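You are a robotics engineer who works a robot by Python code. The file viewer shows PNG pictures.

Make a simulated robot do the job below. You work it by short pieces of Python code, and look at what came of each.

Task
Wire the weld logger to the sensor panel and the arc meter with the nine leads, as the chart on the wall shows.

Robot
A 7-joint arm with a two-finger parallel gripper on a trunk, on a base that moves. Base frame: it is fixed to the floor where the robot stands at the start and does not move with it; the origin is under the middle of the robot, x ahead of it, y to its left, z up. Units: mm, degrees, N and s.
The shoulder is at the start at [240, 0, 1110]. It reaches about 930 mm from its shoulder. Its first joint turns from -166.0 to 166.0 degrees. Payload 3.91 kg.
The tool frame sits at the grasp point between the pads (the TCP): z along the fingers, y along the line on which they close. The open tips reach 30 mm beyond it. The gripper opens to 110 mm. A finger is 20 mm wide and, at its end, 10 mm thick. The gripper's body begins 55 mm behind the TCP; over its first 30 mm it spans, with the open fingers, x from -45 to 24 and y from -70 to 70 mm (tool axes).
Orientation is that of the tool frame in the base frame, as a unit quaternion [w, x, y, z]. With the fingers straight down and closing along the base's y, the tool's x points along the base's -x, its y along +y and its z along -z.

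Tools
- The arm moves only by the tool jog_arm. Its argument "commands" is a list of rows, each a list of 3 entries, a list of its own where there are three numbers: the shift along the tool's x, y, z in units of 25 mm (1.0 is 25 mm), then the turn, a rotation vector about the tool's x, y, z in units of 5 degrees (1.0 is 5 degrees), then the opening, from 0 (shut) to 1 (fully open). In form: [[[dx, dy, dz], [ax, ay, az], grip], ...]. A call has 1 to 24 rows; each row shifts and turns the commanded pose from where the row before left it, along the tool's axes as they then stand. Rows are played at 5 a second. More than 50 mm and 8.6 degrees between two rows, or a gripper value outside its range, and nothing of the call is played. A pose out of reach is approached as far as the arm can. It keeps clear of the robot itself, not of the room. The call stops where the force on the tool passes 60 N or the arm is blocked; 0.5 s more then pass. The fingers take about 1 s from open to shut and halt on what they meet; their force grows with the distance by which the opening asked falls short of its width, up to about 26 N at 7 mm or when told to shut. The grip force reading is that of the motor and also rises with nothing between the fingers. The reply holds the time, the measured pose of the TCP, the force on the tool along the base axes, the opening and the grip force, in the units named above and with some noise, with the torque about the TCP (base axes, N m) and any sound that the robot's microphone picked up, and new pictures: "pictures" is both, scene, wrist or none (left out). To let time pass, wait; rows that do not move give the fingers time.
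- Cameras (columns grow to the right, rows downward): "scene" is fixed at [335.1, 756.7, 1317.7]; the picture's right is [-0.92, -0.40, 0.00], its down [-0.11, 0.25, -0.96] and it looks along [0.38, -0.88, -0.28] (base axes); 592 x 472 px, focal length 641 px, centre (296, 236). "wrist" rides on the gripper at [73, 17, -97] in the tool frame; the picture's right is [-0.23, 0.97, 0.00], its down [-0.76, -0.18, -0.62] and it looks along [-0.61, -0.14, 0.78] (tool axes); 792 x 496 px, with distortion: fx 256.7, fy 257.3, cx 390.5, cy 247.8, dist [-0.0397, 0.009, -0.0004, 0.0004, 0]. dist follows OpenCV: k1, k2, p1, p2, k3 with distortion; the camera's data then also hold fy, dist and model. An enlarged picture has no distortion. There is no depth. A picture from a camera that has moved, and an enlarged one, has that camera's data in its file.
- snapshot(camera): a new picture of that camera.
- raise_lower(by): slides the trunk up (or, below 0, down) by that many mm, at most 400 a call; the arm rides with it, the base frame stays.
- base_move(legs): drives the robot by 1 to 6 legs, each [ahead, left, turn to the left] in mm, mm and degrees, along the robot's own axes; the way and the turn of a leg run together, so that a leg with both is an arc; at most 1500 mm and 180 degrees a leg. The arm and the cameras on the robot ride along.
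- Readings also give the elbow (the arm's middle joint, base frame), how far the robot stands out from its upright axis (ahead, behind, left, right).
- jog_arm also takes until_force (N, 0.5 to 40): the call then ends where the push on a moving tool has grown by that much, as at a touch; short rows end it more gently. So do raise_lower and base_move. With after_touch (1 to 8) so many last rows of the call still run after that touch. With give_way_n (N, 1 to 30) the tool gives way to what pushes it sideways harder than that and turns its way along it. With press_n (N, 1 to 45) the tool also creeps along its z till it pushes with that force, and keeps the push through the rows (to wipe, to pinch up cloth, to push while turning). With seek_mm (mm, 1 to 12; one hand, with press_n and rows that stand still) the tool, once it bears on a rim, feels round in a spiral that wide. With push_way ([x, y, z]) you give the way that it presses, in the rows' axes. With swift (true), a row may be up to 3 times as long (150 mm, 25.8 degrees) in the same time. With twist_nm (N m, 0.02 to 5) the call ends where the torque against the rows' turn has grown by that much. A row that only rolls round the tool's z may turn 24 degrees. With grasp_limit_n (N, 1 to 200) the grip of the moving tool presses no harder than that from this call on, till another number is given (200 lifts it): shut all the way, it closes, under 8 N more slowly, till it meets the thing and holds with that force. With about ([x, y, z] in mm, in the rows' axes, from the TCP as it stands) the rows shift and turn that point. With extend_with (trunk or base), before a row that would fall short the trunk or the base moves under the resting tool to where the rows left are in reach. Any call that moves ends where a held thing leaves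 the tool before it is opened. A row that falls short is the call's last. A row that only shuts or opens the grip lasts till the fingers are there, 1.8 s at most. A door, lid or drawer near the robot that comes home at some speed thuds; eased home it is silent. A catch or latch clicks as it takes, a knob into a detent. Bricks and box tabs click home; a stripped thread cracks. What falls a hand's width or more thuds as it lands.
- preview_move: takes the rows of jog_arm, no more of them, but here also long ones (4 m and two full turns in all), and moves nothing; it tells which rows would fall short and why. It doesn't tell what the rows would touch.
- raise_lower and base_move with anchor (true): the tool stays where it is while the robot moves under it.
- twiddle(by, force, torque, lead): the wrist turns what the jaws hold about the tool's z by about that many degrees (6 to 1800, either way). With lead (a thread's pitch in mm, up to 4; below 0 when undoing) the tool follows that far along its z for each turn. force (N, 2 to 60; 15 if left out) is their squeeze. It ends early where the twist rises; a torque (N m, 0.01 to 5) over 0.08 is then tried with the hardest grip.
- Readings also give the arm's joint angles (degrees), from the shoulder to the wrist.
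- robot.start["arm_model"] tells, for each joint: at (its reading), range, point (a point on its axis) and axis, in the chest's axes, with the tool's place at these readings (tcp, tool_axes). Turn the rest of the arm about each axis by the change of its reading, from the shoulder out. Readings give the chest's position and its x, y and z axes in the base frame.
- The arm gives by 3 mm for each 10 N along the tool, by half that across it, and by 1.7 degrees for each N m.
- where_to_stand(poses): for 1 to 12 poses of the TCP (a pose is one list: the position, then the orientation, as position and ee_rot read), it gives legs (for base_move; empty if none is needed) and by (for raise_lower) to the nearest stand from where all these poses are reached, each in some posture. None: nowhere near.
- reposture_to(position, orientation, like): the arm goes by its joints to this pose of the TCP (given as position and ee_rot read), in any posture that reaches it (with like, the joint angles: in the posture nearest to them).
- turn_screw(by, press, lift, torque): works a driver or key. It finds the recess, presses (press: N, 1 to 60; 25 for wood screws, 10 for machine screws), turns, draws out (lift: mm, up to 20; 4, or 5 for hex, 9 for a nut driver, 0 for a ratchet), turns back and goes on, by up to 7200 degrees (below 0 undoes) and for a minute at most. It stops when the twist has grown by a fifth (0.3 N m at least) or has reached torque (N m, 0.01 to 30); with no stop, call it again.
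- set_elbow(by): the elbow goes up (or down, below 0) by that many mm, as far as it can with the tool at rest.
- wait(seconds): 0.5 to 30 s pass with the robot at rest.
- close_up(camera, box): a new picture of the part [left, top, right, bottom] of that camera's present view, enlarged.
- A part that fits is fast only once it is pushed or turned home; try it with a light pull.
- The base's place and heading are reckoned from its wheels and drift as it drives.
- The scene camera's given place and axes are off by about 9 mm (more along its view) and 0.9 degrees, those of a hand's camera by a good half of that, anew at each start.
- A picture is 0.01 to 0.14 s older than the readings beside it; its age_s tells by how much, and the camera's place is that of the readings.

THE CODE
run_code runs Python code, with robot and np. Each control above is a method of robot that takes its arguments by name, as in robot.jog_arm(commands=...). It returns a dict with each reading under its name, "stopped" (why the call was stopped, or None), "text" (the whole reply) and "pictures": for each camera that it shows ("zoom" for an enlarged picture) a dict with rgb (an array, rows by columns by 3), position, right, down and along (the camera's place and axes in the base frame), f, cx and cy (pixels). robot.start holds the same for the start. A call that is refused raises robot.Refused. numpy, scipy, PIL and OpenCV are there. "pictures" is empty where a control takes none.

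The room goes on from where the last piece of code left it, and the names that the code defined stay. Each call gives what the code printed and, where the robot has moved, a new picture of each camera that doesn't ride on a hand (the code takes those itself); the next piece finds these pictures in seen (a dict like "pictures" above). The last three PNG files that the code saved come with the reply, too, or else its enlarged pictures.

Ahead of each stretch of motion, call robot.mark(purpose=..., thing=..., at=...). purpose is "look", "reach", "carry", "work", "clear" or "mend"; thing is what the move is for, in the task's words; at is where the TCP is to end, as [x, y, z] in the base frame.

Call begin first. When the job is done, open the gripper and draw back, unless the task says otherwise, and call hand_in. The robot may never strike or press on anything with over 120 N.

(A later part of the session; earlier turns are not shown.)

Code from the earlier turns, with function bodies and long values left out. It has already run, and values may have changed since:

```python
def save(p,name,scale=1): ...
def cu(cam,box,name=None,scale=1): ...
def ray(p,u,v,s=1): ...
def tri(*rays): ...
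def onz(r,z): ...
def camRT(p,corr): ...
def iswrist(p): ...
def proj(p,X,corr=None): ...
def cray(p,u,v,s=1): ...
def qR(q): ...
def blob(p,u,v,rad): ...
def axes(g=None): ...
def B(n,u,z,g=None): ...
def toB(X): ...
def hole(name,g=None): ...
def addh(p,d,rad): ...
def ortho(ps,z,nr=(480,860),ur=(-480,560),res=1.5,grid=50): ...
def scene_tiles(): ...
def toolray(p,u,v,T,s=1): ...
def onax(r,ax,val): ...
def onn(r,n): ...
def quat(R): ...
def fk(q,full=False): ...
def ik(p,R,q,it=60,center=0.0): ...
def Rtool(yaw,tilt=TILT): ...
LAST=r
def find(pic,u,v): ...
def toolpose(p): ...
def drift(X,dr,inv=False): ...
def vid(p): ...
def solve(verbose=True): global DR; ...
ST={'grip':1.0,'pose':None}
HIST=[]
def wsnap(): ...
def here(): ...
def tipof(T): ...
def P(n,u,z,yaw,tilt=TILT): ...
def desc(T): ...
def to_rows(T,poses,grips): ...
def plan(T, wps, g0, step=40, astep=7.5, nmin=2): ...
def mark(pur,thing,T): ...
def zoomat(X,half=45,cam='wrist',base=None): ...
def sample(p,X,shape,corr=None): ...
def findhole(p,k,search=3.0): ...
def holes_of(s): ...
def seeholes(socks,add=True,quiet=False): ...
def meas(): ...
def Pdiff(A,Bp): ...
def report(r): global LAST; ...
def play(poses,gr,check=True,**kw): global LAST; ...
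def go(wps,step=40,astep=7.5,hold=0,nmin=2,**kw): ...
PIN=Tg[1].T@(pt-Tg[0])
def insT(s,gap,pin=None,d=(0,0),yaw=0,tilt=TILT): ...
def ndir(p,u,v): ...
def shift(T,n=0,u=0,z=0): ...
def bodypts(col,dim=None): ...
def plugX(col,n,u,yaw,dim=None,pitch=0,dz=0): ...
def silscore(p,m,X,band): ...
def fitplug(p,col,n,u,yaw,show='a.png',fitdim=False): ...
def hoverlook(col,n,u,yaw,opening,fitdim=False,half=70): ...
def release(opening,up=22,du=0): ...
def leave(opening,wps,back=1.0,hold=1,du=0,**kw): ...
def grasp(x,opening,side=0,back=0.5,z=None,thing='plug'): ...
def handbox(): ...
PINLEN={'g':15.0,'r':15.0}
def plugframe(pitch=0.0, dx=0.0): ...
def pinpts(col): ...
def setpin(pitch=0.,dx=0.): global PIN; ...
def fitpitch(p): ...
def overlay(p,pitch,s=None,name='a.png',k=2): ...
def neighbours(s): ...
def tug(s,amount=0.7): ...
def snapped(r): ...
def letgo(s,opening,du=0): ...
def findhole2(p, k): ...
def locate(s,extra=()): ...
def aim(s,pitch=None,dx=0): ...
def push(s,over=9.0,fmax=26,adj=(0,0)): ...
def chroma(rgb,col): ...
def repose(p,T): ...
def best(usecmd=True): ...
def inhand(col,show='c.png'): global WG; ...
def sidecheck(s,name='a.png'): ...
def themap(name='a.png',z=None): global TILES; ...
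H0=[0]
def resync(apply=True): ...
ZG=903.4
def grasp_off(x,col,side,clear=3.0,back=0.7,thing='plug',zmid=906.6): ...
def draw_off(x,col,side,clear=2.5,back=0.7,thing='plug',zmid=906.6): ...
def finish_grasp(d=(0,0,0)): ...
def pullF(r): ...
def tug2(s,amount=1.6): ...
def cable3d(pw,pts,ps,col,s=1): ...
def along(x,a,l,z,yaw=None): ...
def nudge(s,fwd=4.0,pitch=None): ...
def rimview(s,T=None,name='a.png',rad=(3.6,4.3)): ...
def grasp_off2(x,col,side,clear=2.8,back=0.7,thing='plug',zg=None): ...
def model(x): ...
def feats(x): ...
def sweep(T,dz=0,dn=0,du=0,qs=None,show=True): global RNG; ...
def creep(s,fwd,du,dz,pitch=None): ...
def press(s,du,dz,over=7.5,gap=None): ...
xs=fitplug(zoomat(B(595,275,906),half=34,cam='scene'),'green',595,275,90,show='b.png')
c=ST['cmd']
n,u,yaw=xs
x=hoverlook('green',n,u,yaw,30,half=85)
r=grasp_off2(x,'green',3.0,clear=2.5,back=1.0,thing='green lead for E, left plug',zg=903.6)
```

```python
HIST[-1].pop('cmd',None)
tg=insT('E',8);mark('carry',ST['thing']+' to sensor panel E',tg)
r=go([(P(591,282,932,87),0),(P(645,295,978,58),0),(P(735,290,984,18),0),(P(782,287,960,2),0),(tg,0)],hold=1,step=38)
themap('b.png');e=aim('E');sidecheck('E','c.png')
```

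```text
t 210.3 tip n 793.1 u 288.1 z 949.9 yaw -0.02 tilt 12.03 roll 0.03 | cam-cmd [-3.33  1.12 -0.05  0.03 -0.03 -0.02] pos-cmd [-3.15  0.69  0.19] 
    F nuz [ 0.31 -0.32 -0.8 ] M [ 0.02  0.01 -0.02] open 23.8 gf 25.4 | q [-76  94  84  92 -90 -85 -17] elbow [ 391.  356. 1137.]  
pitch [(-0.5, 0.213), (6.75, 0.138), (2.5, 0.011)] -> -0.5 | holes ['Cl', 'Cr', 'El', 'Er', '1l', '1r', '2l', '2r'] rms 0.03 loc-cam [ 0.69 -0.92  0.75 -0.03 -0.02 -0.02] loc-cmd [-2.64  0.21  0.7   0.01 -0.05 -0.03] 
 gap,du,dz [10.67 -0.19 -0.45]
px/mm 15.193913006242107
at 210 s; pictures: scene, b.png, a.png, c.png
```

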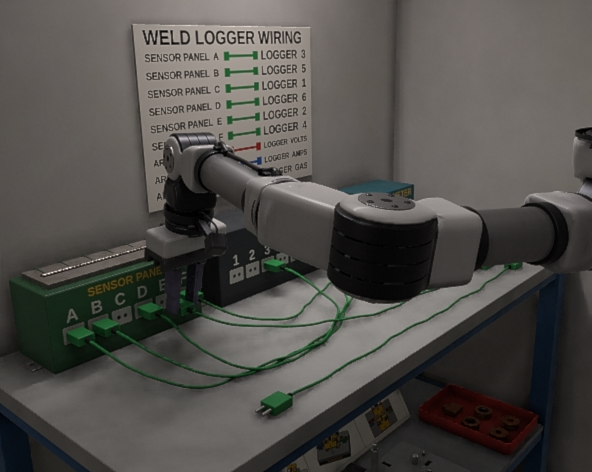

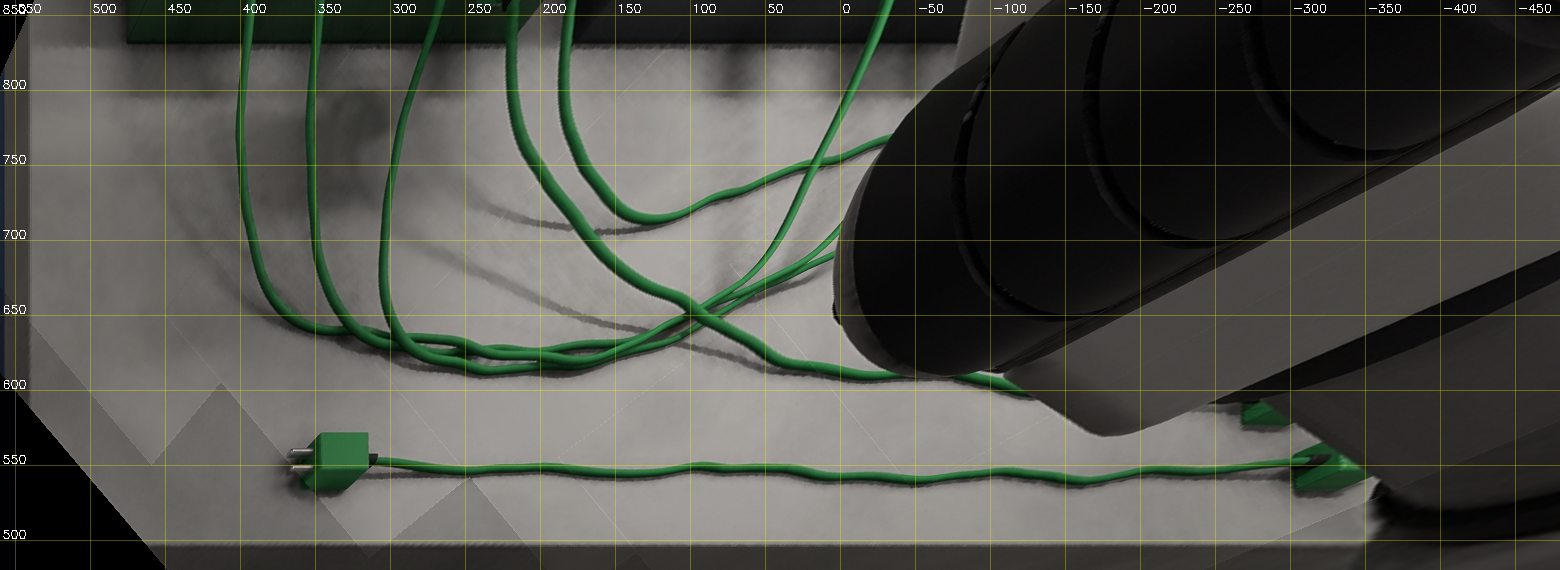

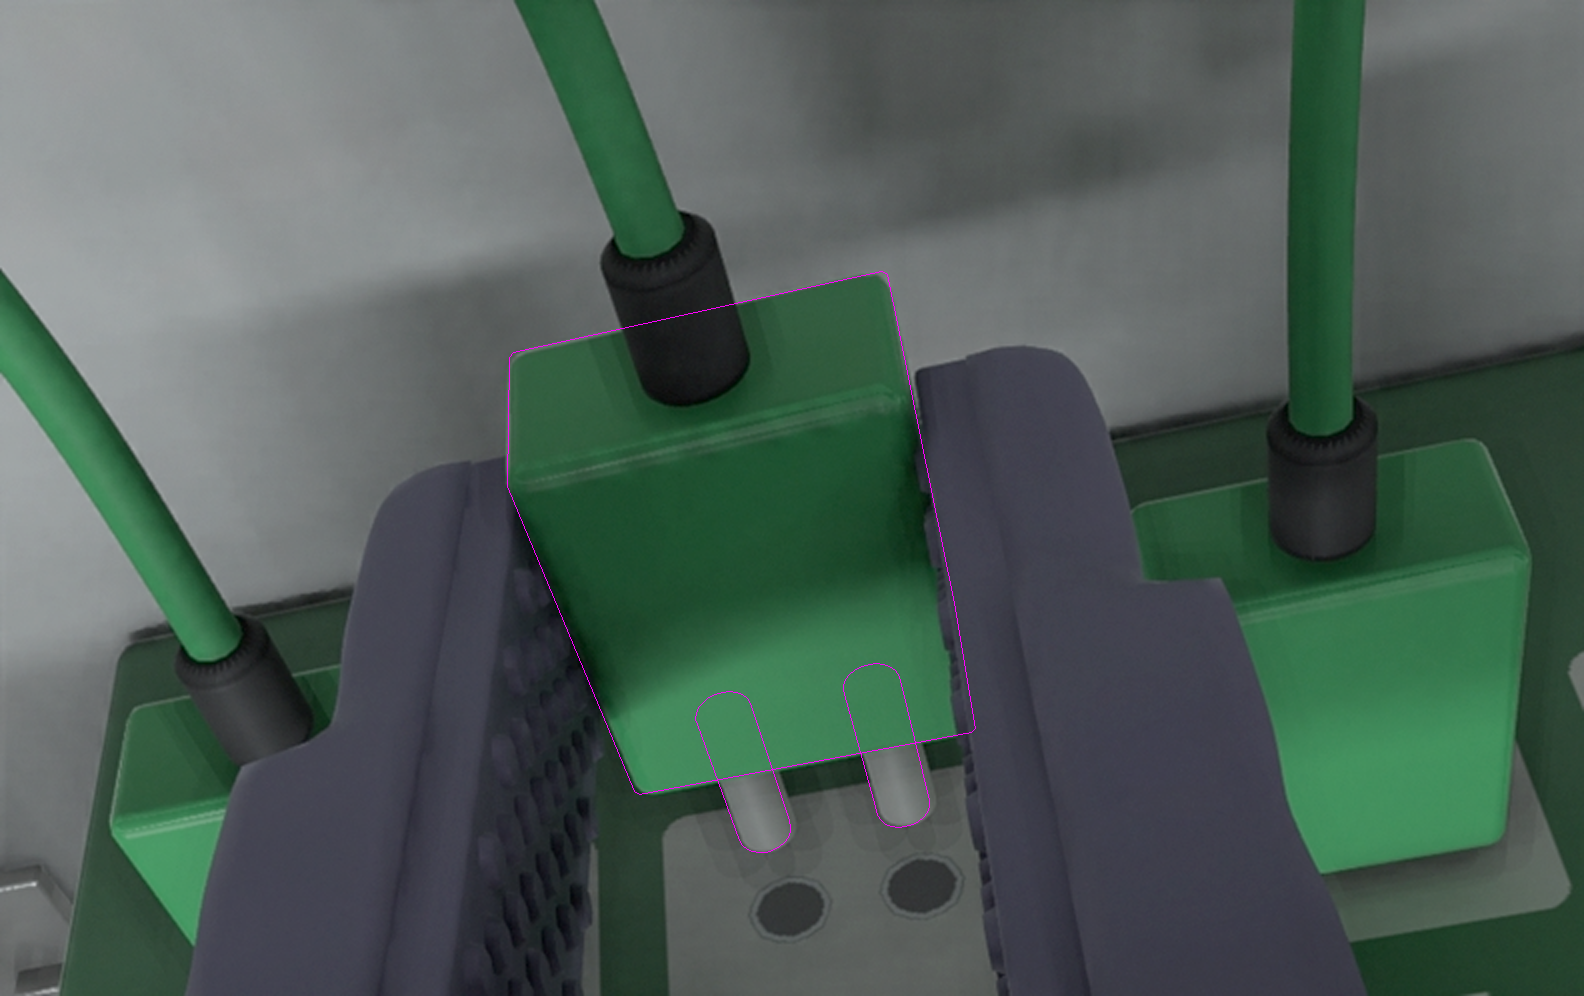

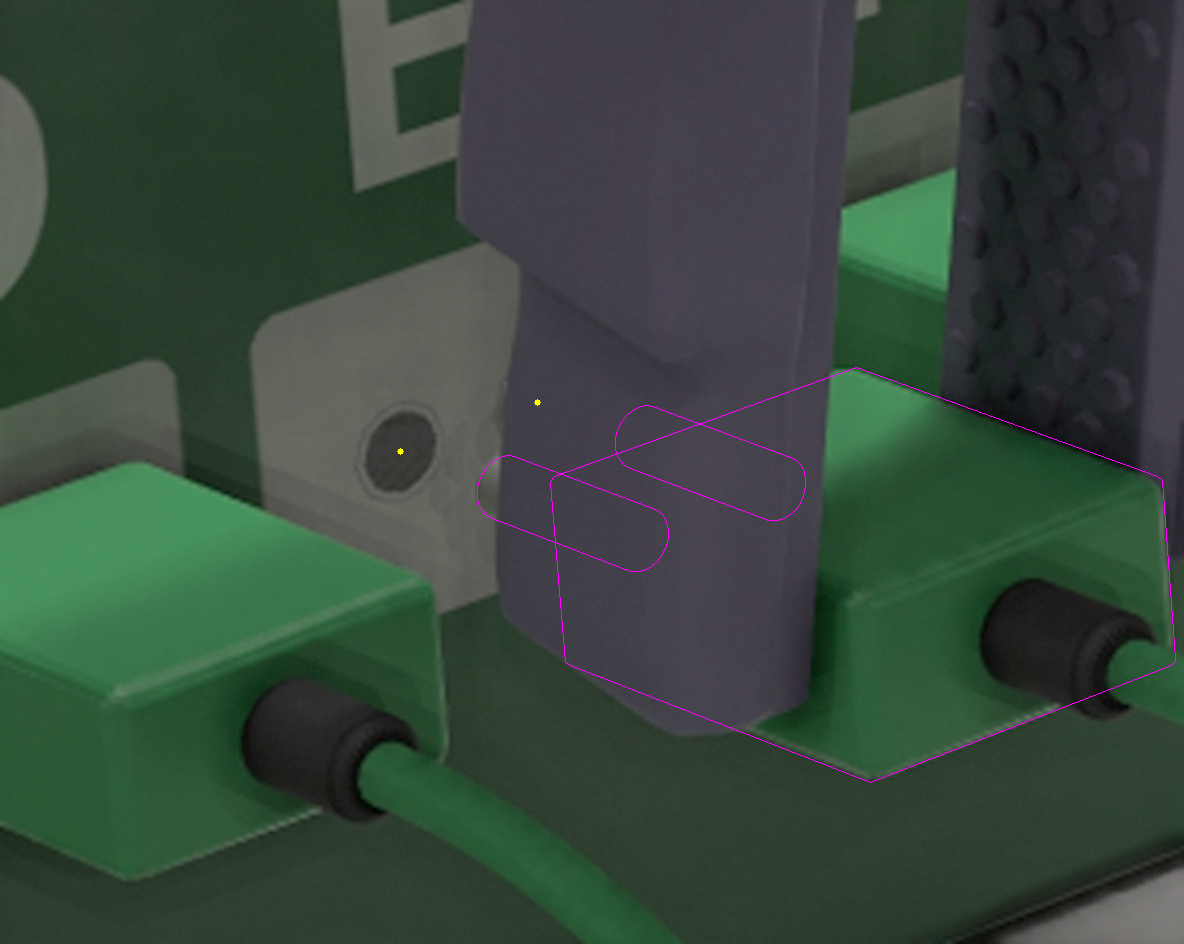

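```python
e=creep('E',7.3,-0.1,-0.3)
```

```text
t 210.9 tip n 801.1 u 286.1 z 950.5 yaw -0.12 tilt 12.01 roll 0.05 | cam-cmd [-2.61 -0.79  0.82  0.05 -0.01 -0.12] pos-cmd [-1.27 -0.57  0.78] 
    F nuz [-0.35 -0.22  0.7 ] M [ 0.02 -0.    0.01] open 23.8 gf 26.5 | q [-75  94  84  91 -90 -85 -16] elbow [ 400.  354. 1136.]  
pitch [(-0.25, 0.547), (6.25, 0.201), (5.0, 0.142)] -> -0.5 | holes ['Cl', 'Cr', '1l', '1r', '2l', '2r'] rms 0.02 loc-cam [ 0.21  0.13 -0.3  -0.07  0.    0.04] loc-cmd [-2.4  -0.66  0.51 -0.02 -0.01 -0.08] 
 gap,du,dz [3.14 0.8  0.06]
px/mm 15.193913006242107
at 211 s; pictures: scene, a.png, c.png
```

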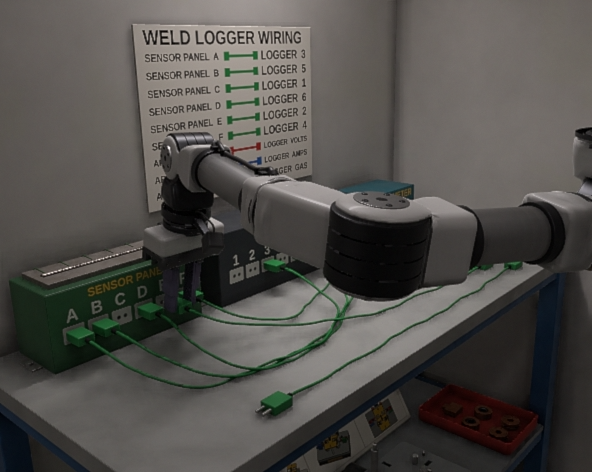

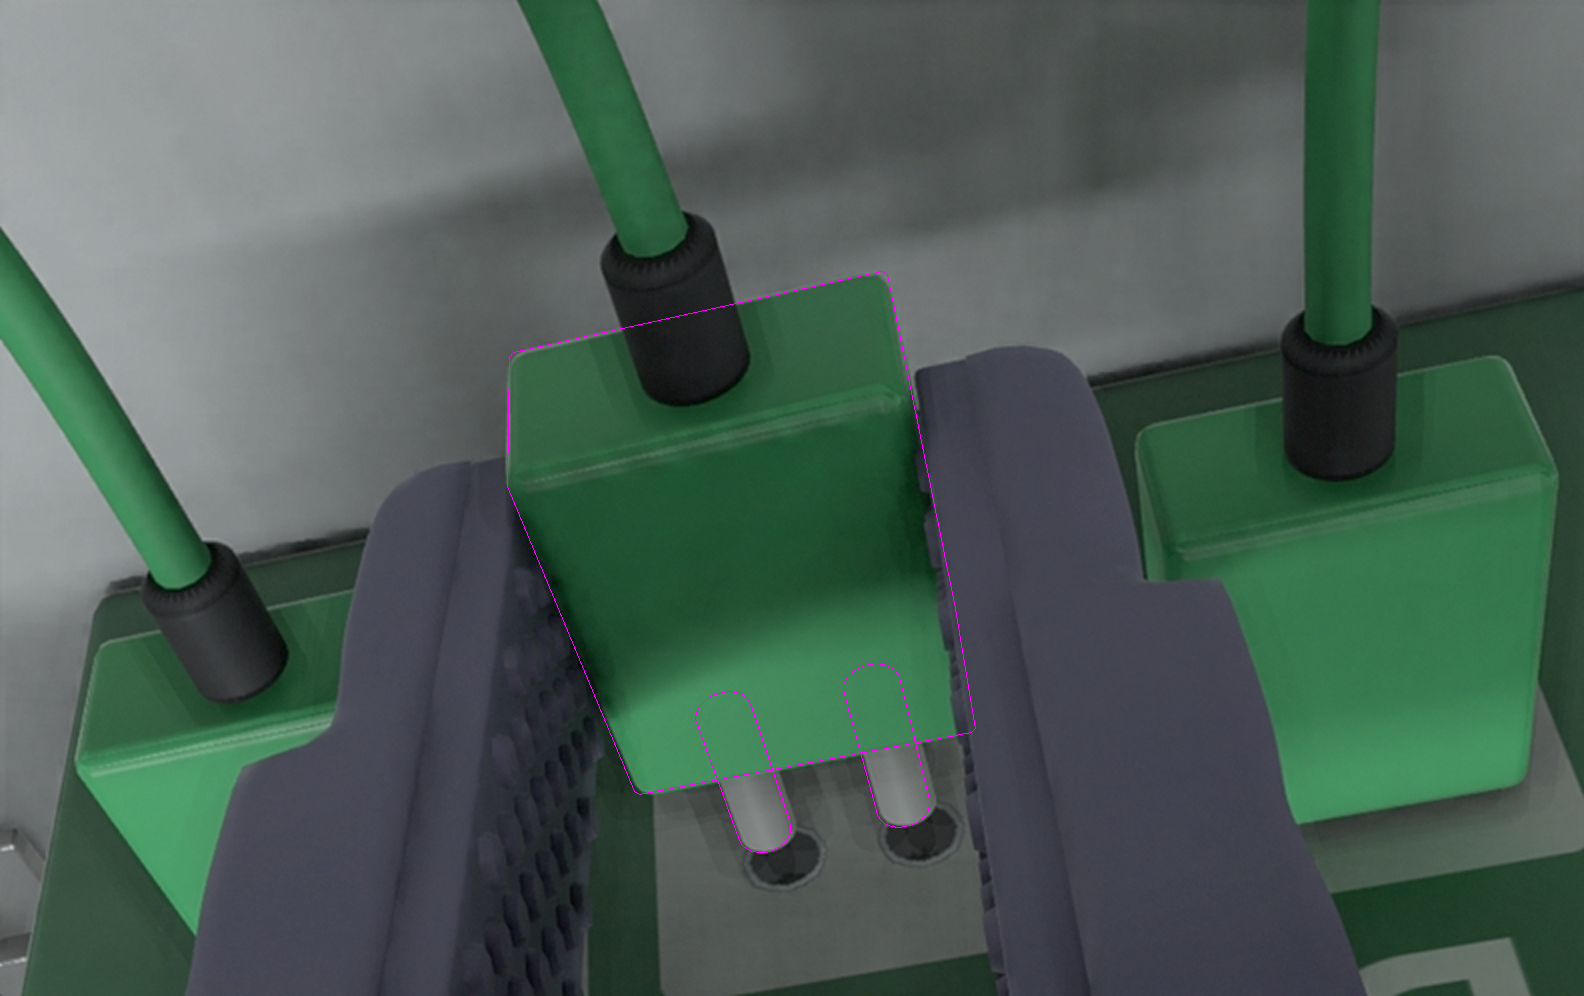

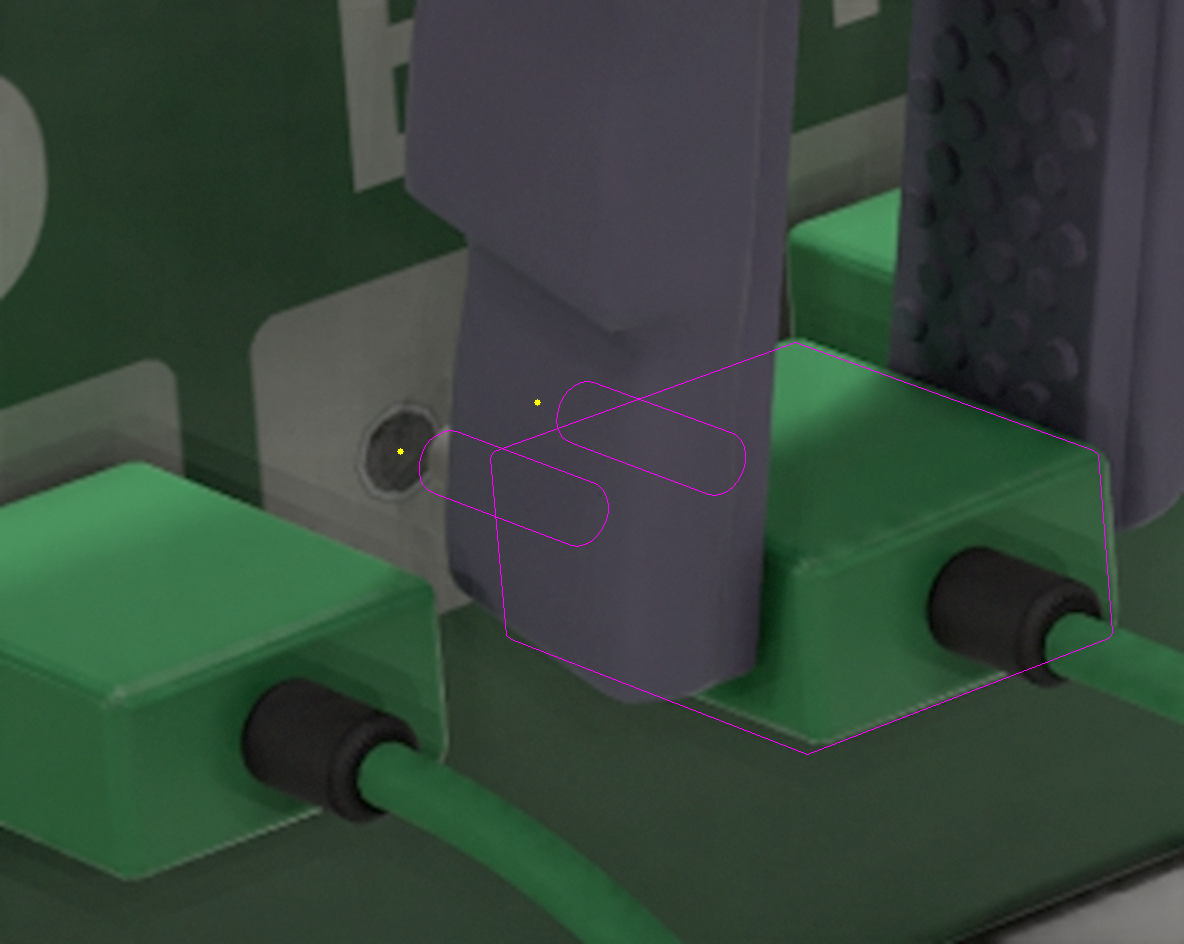

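```python
r=press('E',0.8,-0.25)
if snapped(r): r=tug2('E')
save(handbox(),'a.png',1.5)
xs=fitplug(zoomat(B(550,338,906),half=36,cam='scene'),'green',550,338,90,show='b.png')
```

```text
t 211.9 tip n 807.7 u 286.8 z 949.5 yaw -0.12 tilt 11.71 roll -0.01 | cam-cmd [-2.7  -0.91  0.08 -0.01  0.29 -0.12] pos-cmd [-2.74 -1.58  0.02] 
    F nuz [-2.19 -1.67 -2.2 ] M [-0.09  0.1  -0.06] open 23.8 gf 26.0 | q [-74  94  84  89 -90 -85 -16] elbow [ 406.  351. 1138.]  
t 213.3 tip n 818.6 u 287.9 z 950.0 yaw -0.11 tilt 10.75 roll -0.07 | cam-cmd [-10.69   0.24   0.58  -0.07   1.25  -0.11] pos-cmd [-10.37  -1.51   0.7 ] 
    F nuz [-22.02  -3.45  -0.6 ] M [-0.06  0.47 -0.11] open 24.0 gf 25.7 | q [-71  94  84  85 -90 -86 -14] elbow [ 424.  344. 1138.]  ['heard: snap']
pin depth 14.4
t 214.3 tip n 817.9 u 287.5 z 949.5 yaw 0.12 tilt 12.66 roll 0.08 | cam-cmd [ 0.95 -0.14  0.08  0.08 -0.66  0.12] pos-cmd [ 2.29 -1.9  -0.69] 
    F nuz [8.64 0.94 0.8 ] M [ 0.02 -0.2   0.01] open 24.0 gf 26.1 | q [-73  94  84  88 -91 -84 -16] elbow [ 412.  349. 1139.]  ['mean force: [7.77, -1.15, 0.86]']
moved back 0.3
PULL 7.7
plug green [550.59 339.19  91.21] score 0.68
at 214 s; pictures: scene, a.png, b.png
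```

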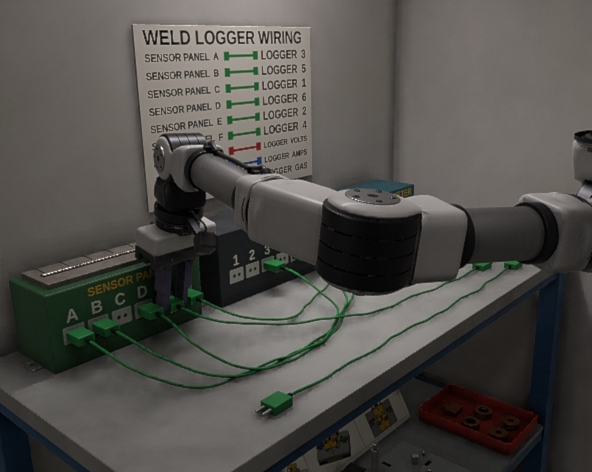

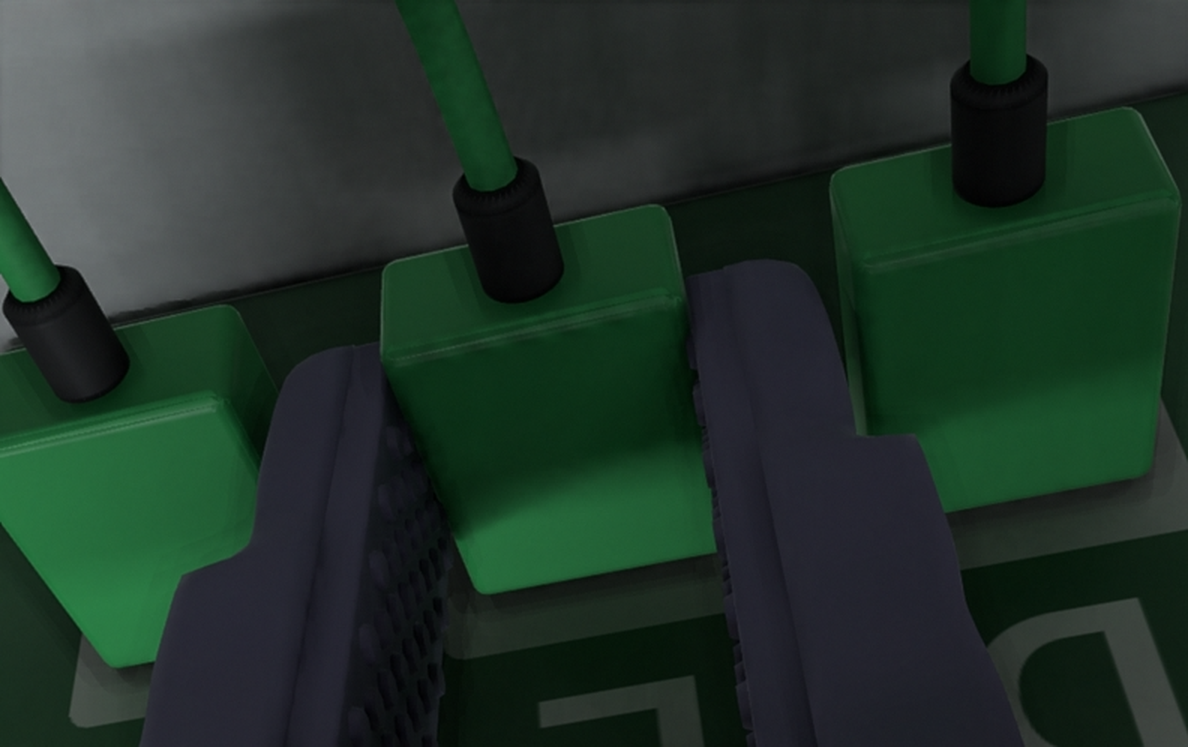

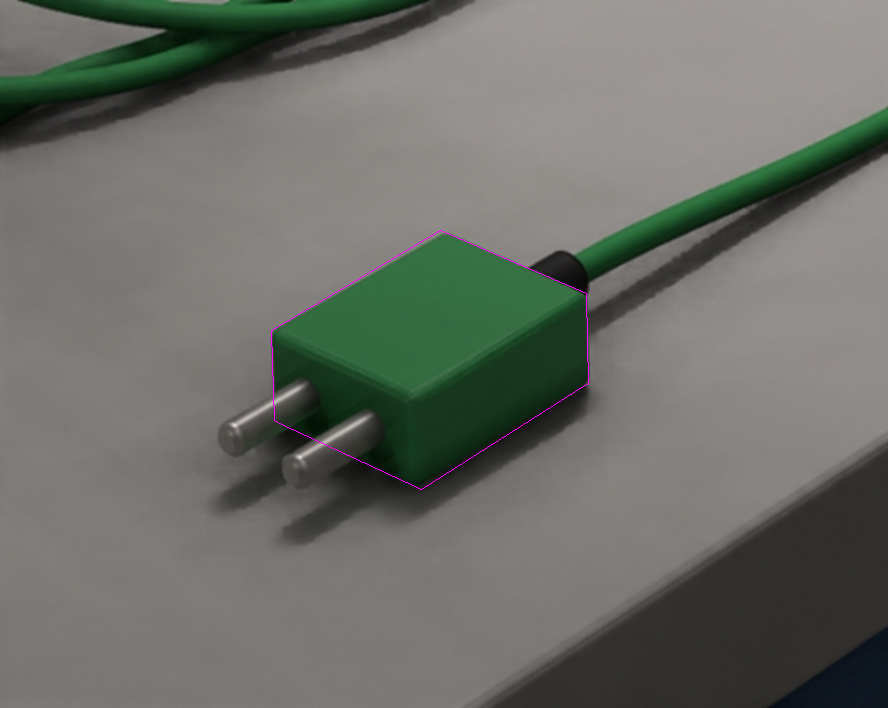

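```python
letgo('E',28.5,du=0.3)
c=ST['cmd'];ST['thing']='green lead for C, left plug';n,u,yaw=xs
mark('reach',ST['thing'],P(n,u,ZG,yaw))
r=go([(shift(c,n=-6,z=28),28.5),(P(725,300,988,30),30),(P(585,332,968,80),33),(P(n-1,u-3,943,yaw-1),33)],hold=1,step=45)
x=hoverlook('green',n,u,yaw,33,half=80)
```

```text
t 215.1 tip n 816.6 u 287.7 z 949.1 yaw 0.07 tilt 11.97 roll 0.05 | cam-cmd [-1.27 -0.24 -0.3   0.05  0.03  0.07] pos-cmd [-1.15 -1.68 -0.57] 
    F nuz [ 0.32  0.31 -0.2 ] M [ 0.02  0.02 -0.01] open 29.2 gf 0.0 | q [-72  94  84  87 -91 -84 -15] elbow [ 414.  347. 1139.]  
t 218.3 tip n 548.2 u 337.1 z 944.0 yaw 90.10 tilt 12.10 roll -0.03 | cam-cmd [-1.37  0.96  0.96  0.1  -0.03 -0.11] pos-cmd [-0.59  0.46  0.45] 
    F nuz [ 0.19 -0.25 -0.3 ] M [ 0.   -0.01  0.03] open 33.2 gf 0.0 | q [-108  101   85  125  -90  -92 -108] elbow [ 198.  361. 1176.]  
plug green [548.88 341.32  90.21] score 0.75
at 218 s; pictures: scene, a.png
```

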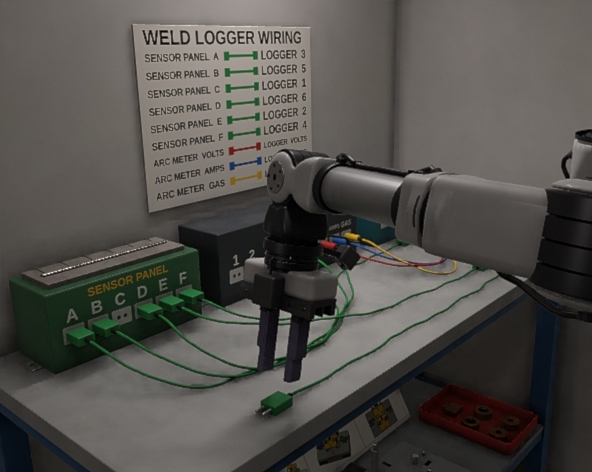

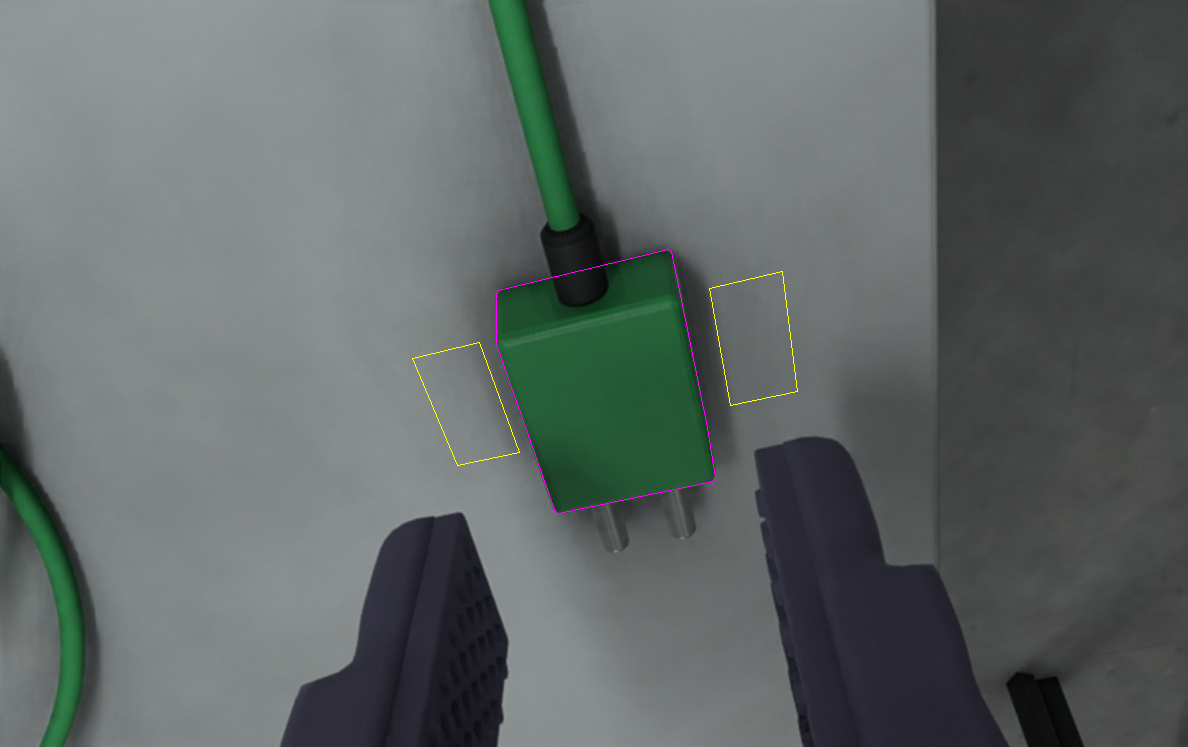

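```python
H0[0]=len(HIST)-1;resync()
r=grasp(x,33,back=1.2,thing='green lead for C, left plug');inhand('green')
if 23<LAST['opening']<25 and abs(ST['plugc'][0])<4.5:
    tg=insT('C',7);mark('carry',ST['thing']+' to sensor panel C',tg)
    r=go([(P(550,348,932,87),0),(P(620,372,978,58),0),(P(730,367,984,18),0),(P(782,363,960,2),0),(tg,0)],hold=1,step=38)
    themap('b.png');e=aim('C');sidecheck('C','c.png')
```

```text
offset [-0.91  0.64  0.66] [ 0.07 -0.02 -0.08] n 1 rms 0.1770250014256836
t 220.6 tip n 547.7 u 340.5 z 905.0 yaw 90.06 tilt 11.96 roll 0.09 | cam-cmd [-1.21  0.41  1.58 -0.04  0.09 -0.15] pos-cmd [-2.09  0.44  1.75] 
    F nuz [ 0.98 -0.73  0.5 ] M [-0.04 -0.03 -0.02] open 24.2 gf 26.1 | q [-108   98   90  126  -85  -90 -108] elbow [ 196.  366. 1157.]  
in hand [ 0.69 -0.06] score 0.57 centre [-1.01 -0.05 28.54] pin [-30.9   -0.05  34.89]
t 223.8 tip n 795.5 u 360.5 z 949.1 yaw -0.12 tilt 11.84 roll -0.09 | cam-cmd [-2.64 -2.42  0.76 -0.09  0.16 -0.12] pos-cmd [-1.59 -1.54 -1.74] 
    F nuz [-2.62 -0.02 -1.4 ] M [-0.    0.1  -0.06] open 24.2 gf 26.0 | q [-76  93  84  81 -91 -85  -5] elbow [ 389.  358. 1136.]  
pitch [(-0.5, 0.251), (6.75, 0.103), (13.25, 0.026)] -> -0.5 | holes ['Cl', 'Cr'] rms 0.01 loc-cam [-0.01  0.78 -0.01  0.01  0.    0.02] loc-cmd [-2.65 -1.64  0.75 -0.08  0.16 -0.1 ] 
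 gap,du,dz [ 9.67  1.69 -0.39]
px/mm 15.80978853334465
at 224 s; pictures: scene, b.png, a.png, c.png
```

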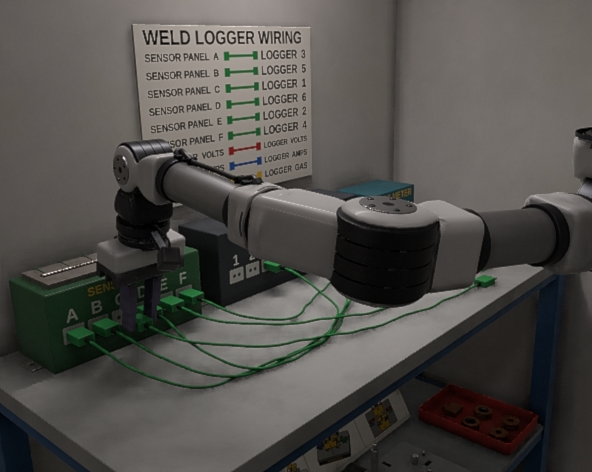

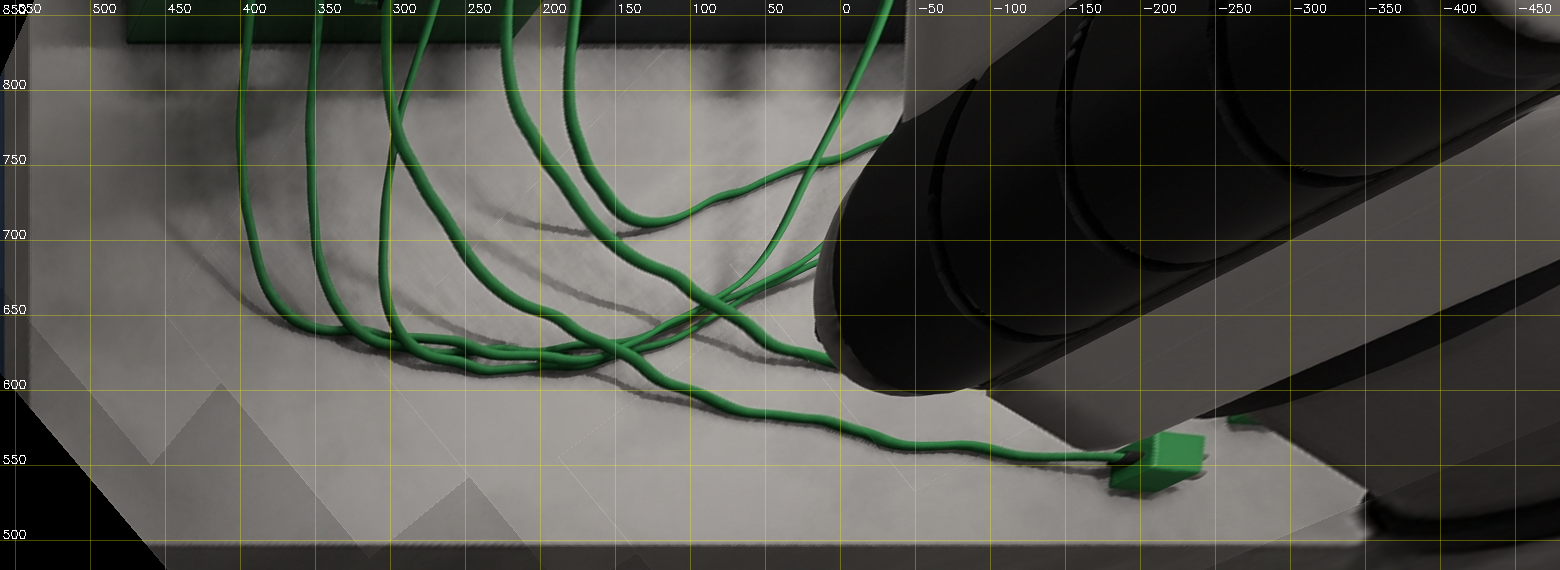

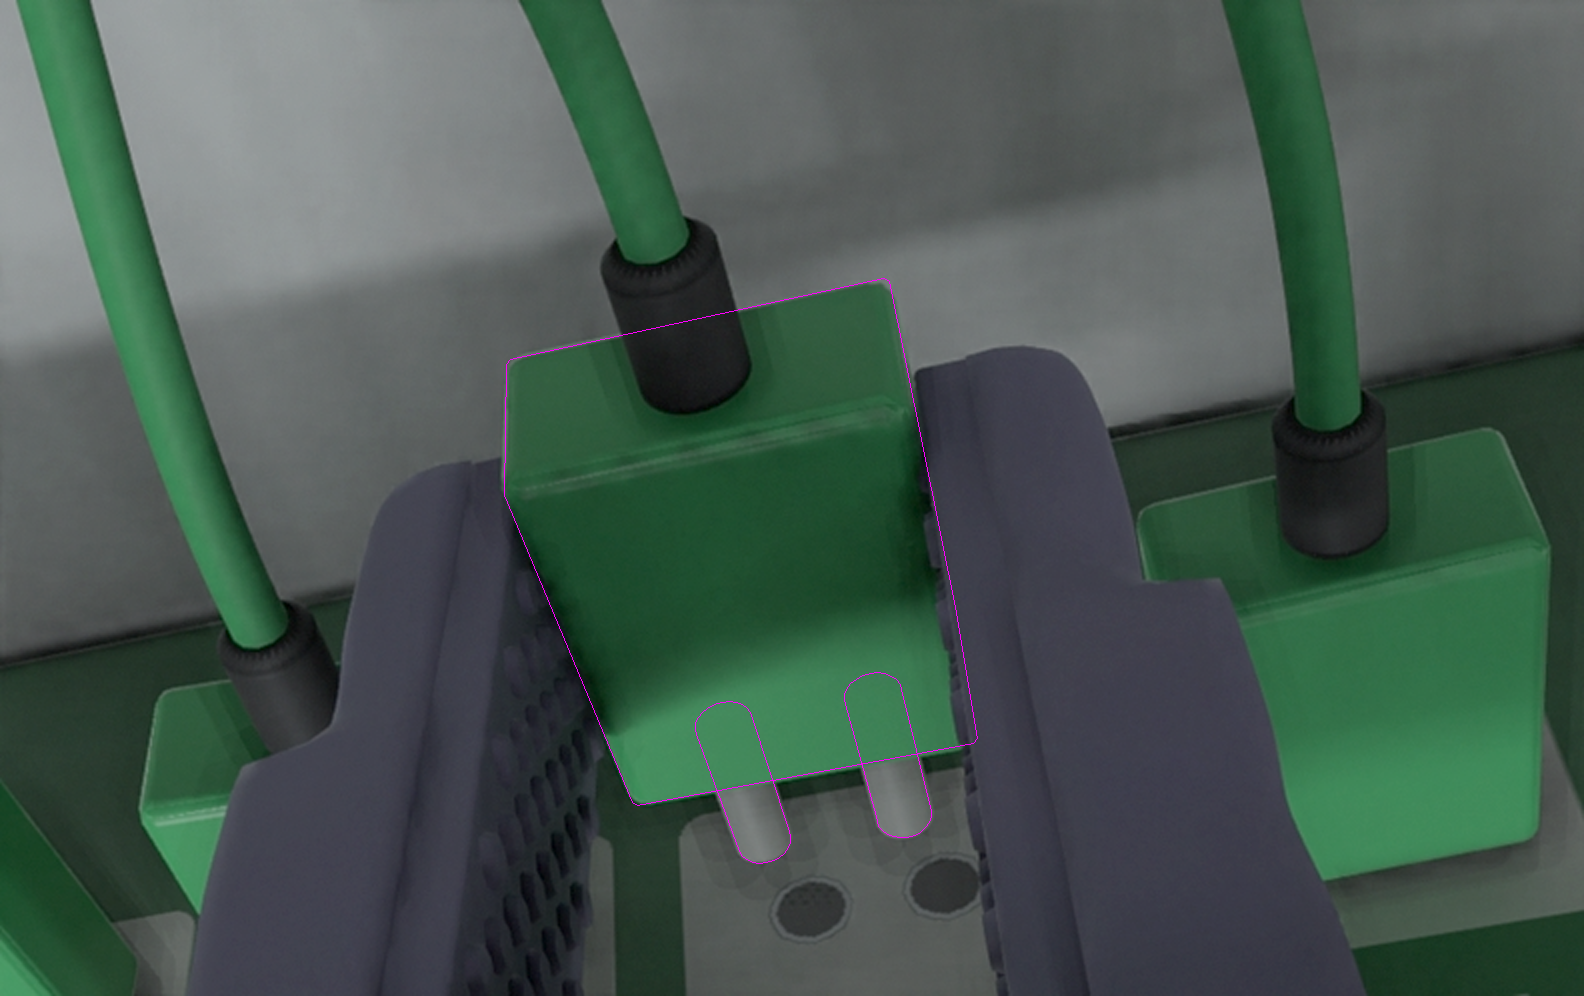

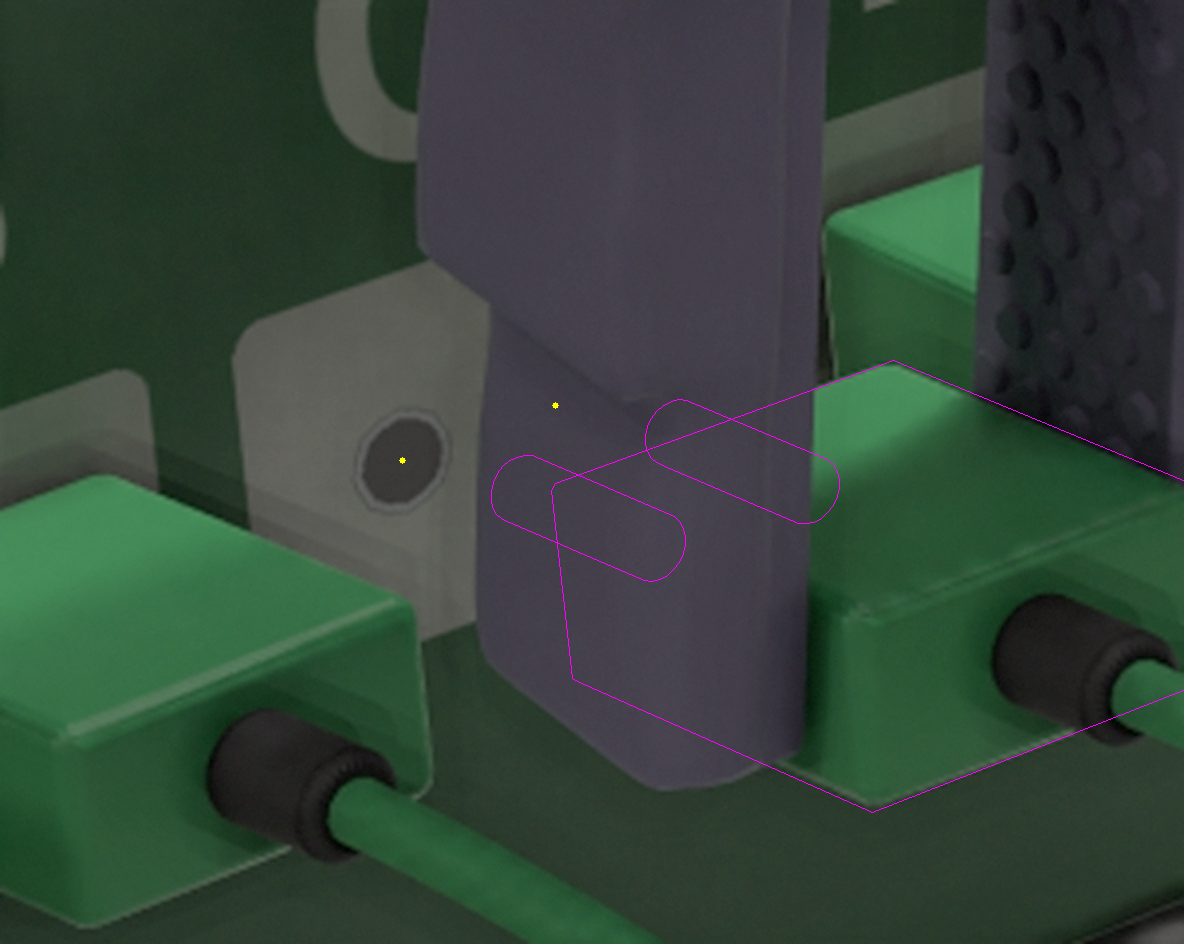

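```python
c=ST['cmd'];t=shift(c,n=5.5,u=1.7,z=-0.1);mark('carry',ST['thing']+' to sensor panel C',t)
r=play([shift(c,n=-.5,u=1.7),shift(c,n=2,u=1.7),t,t],[0]*4);e=aim('C',-0.5);sidecheck('C','c.png')
```

```text
t 224.8 tip n 803.3 u 363.6 z 947.8 yaw 0.08 tilt 12.03 roll 0.00 | cam-cmd [-0.33 -1.08 -0.43  0.   -0.03  0.08] pos-cmd [-0.23 -1.78 -0.53] 
    F nuz [ 0.82 -0.57 -0.6 ] M [0.01 0.01 0.03] open 24.2 gf 25.6 | q [-76  93  84  80 -91 -85  -4] elbow [ 396.  357. 1135.]  
pitch [(-0.25, 0.684), (5.5, 0.537), (2.0, 0.127)] -> -0.5 | holes [] rms 0.00 loc-cam [ 0. -0.  0.  0.  0.  0.] loc-cmd [-0.33 -1.08 -0.43  0.   -0.03  0.08] 
 gap,du,dz [ 1.86 -0.67  0.79]
px/mm 15.80978853334465
at 225 s; pictures: scene, a.png, c.png
```

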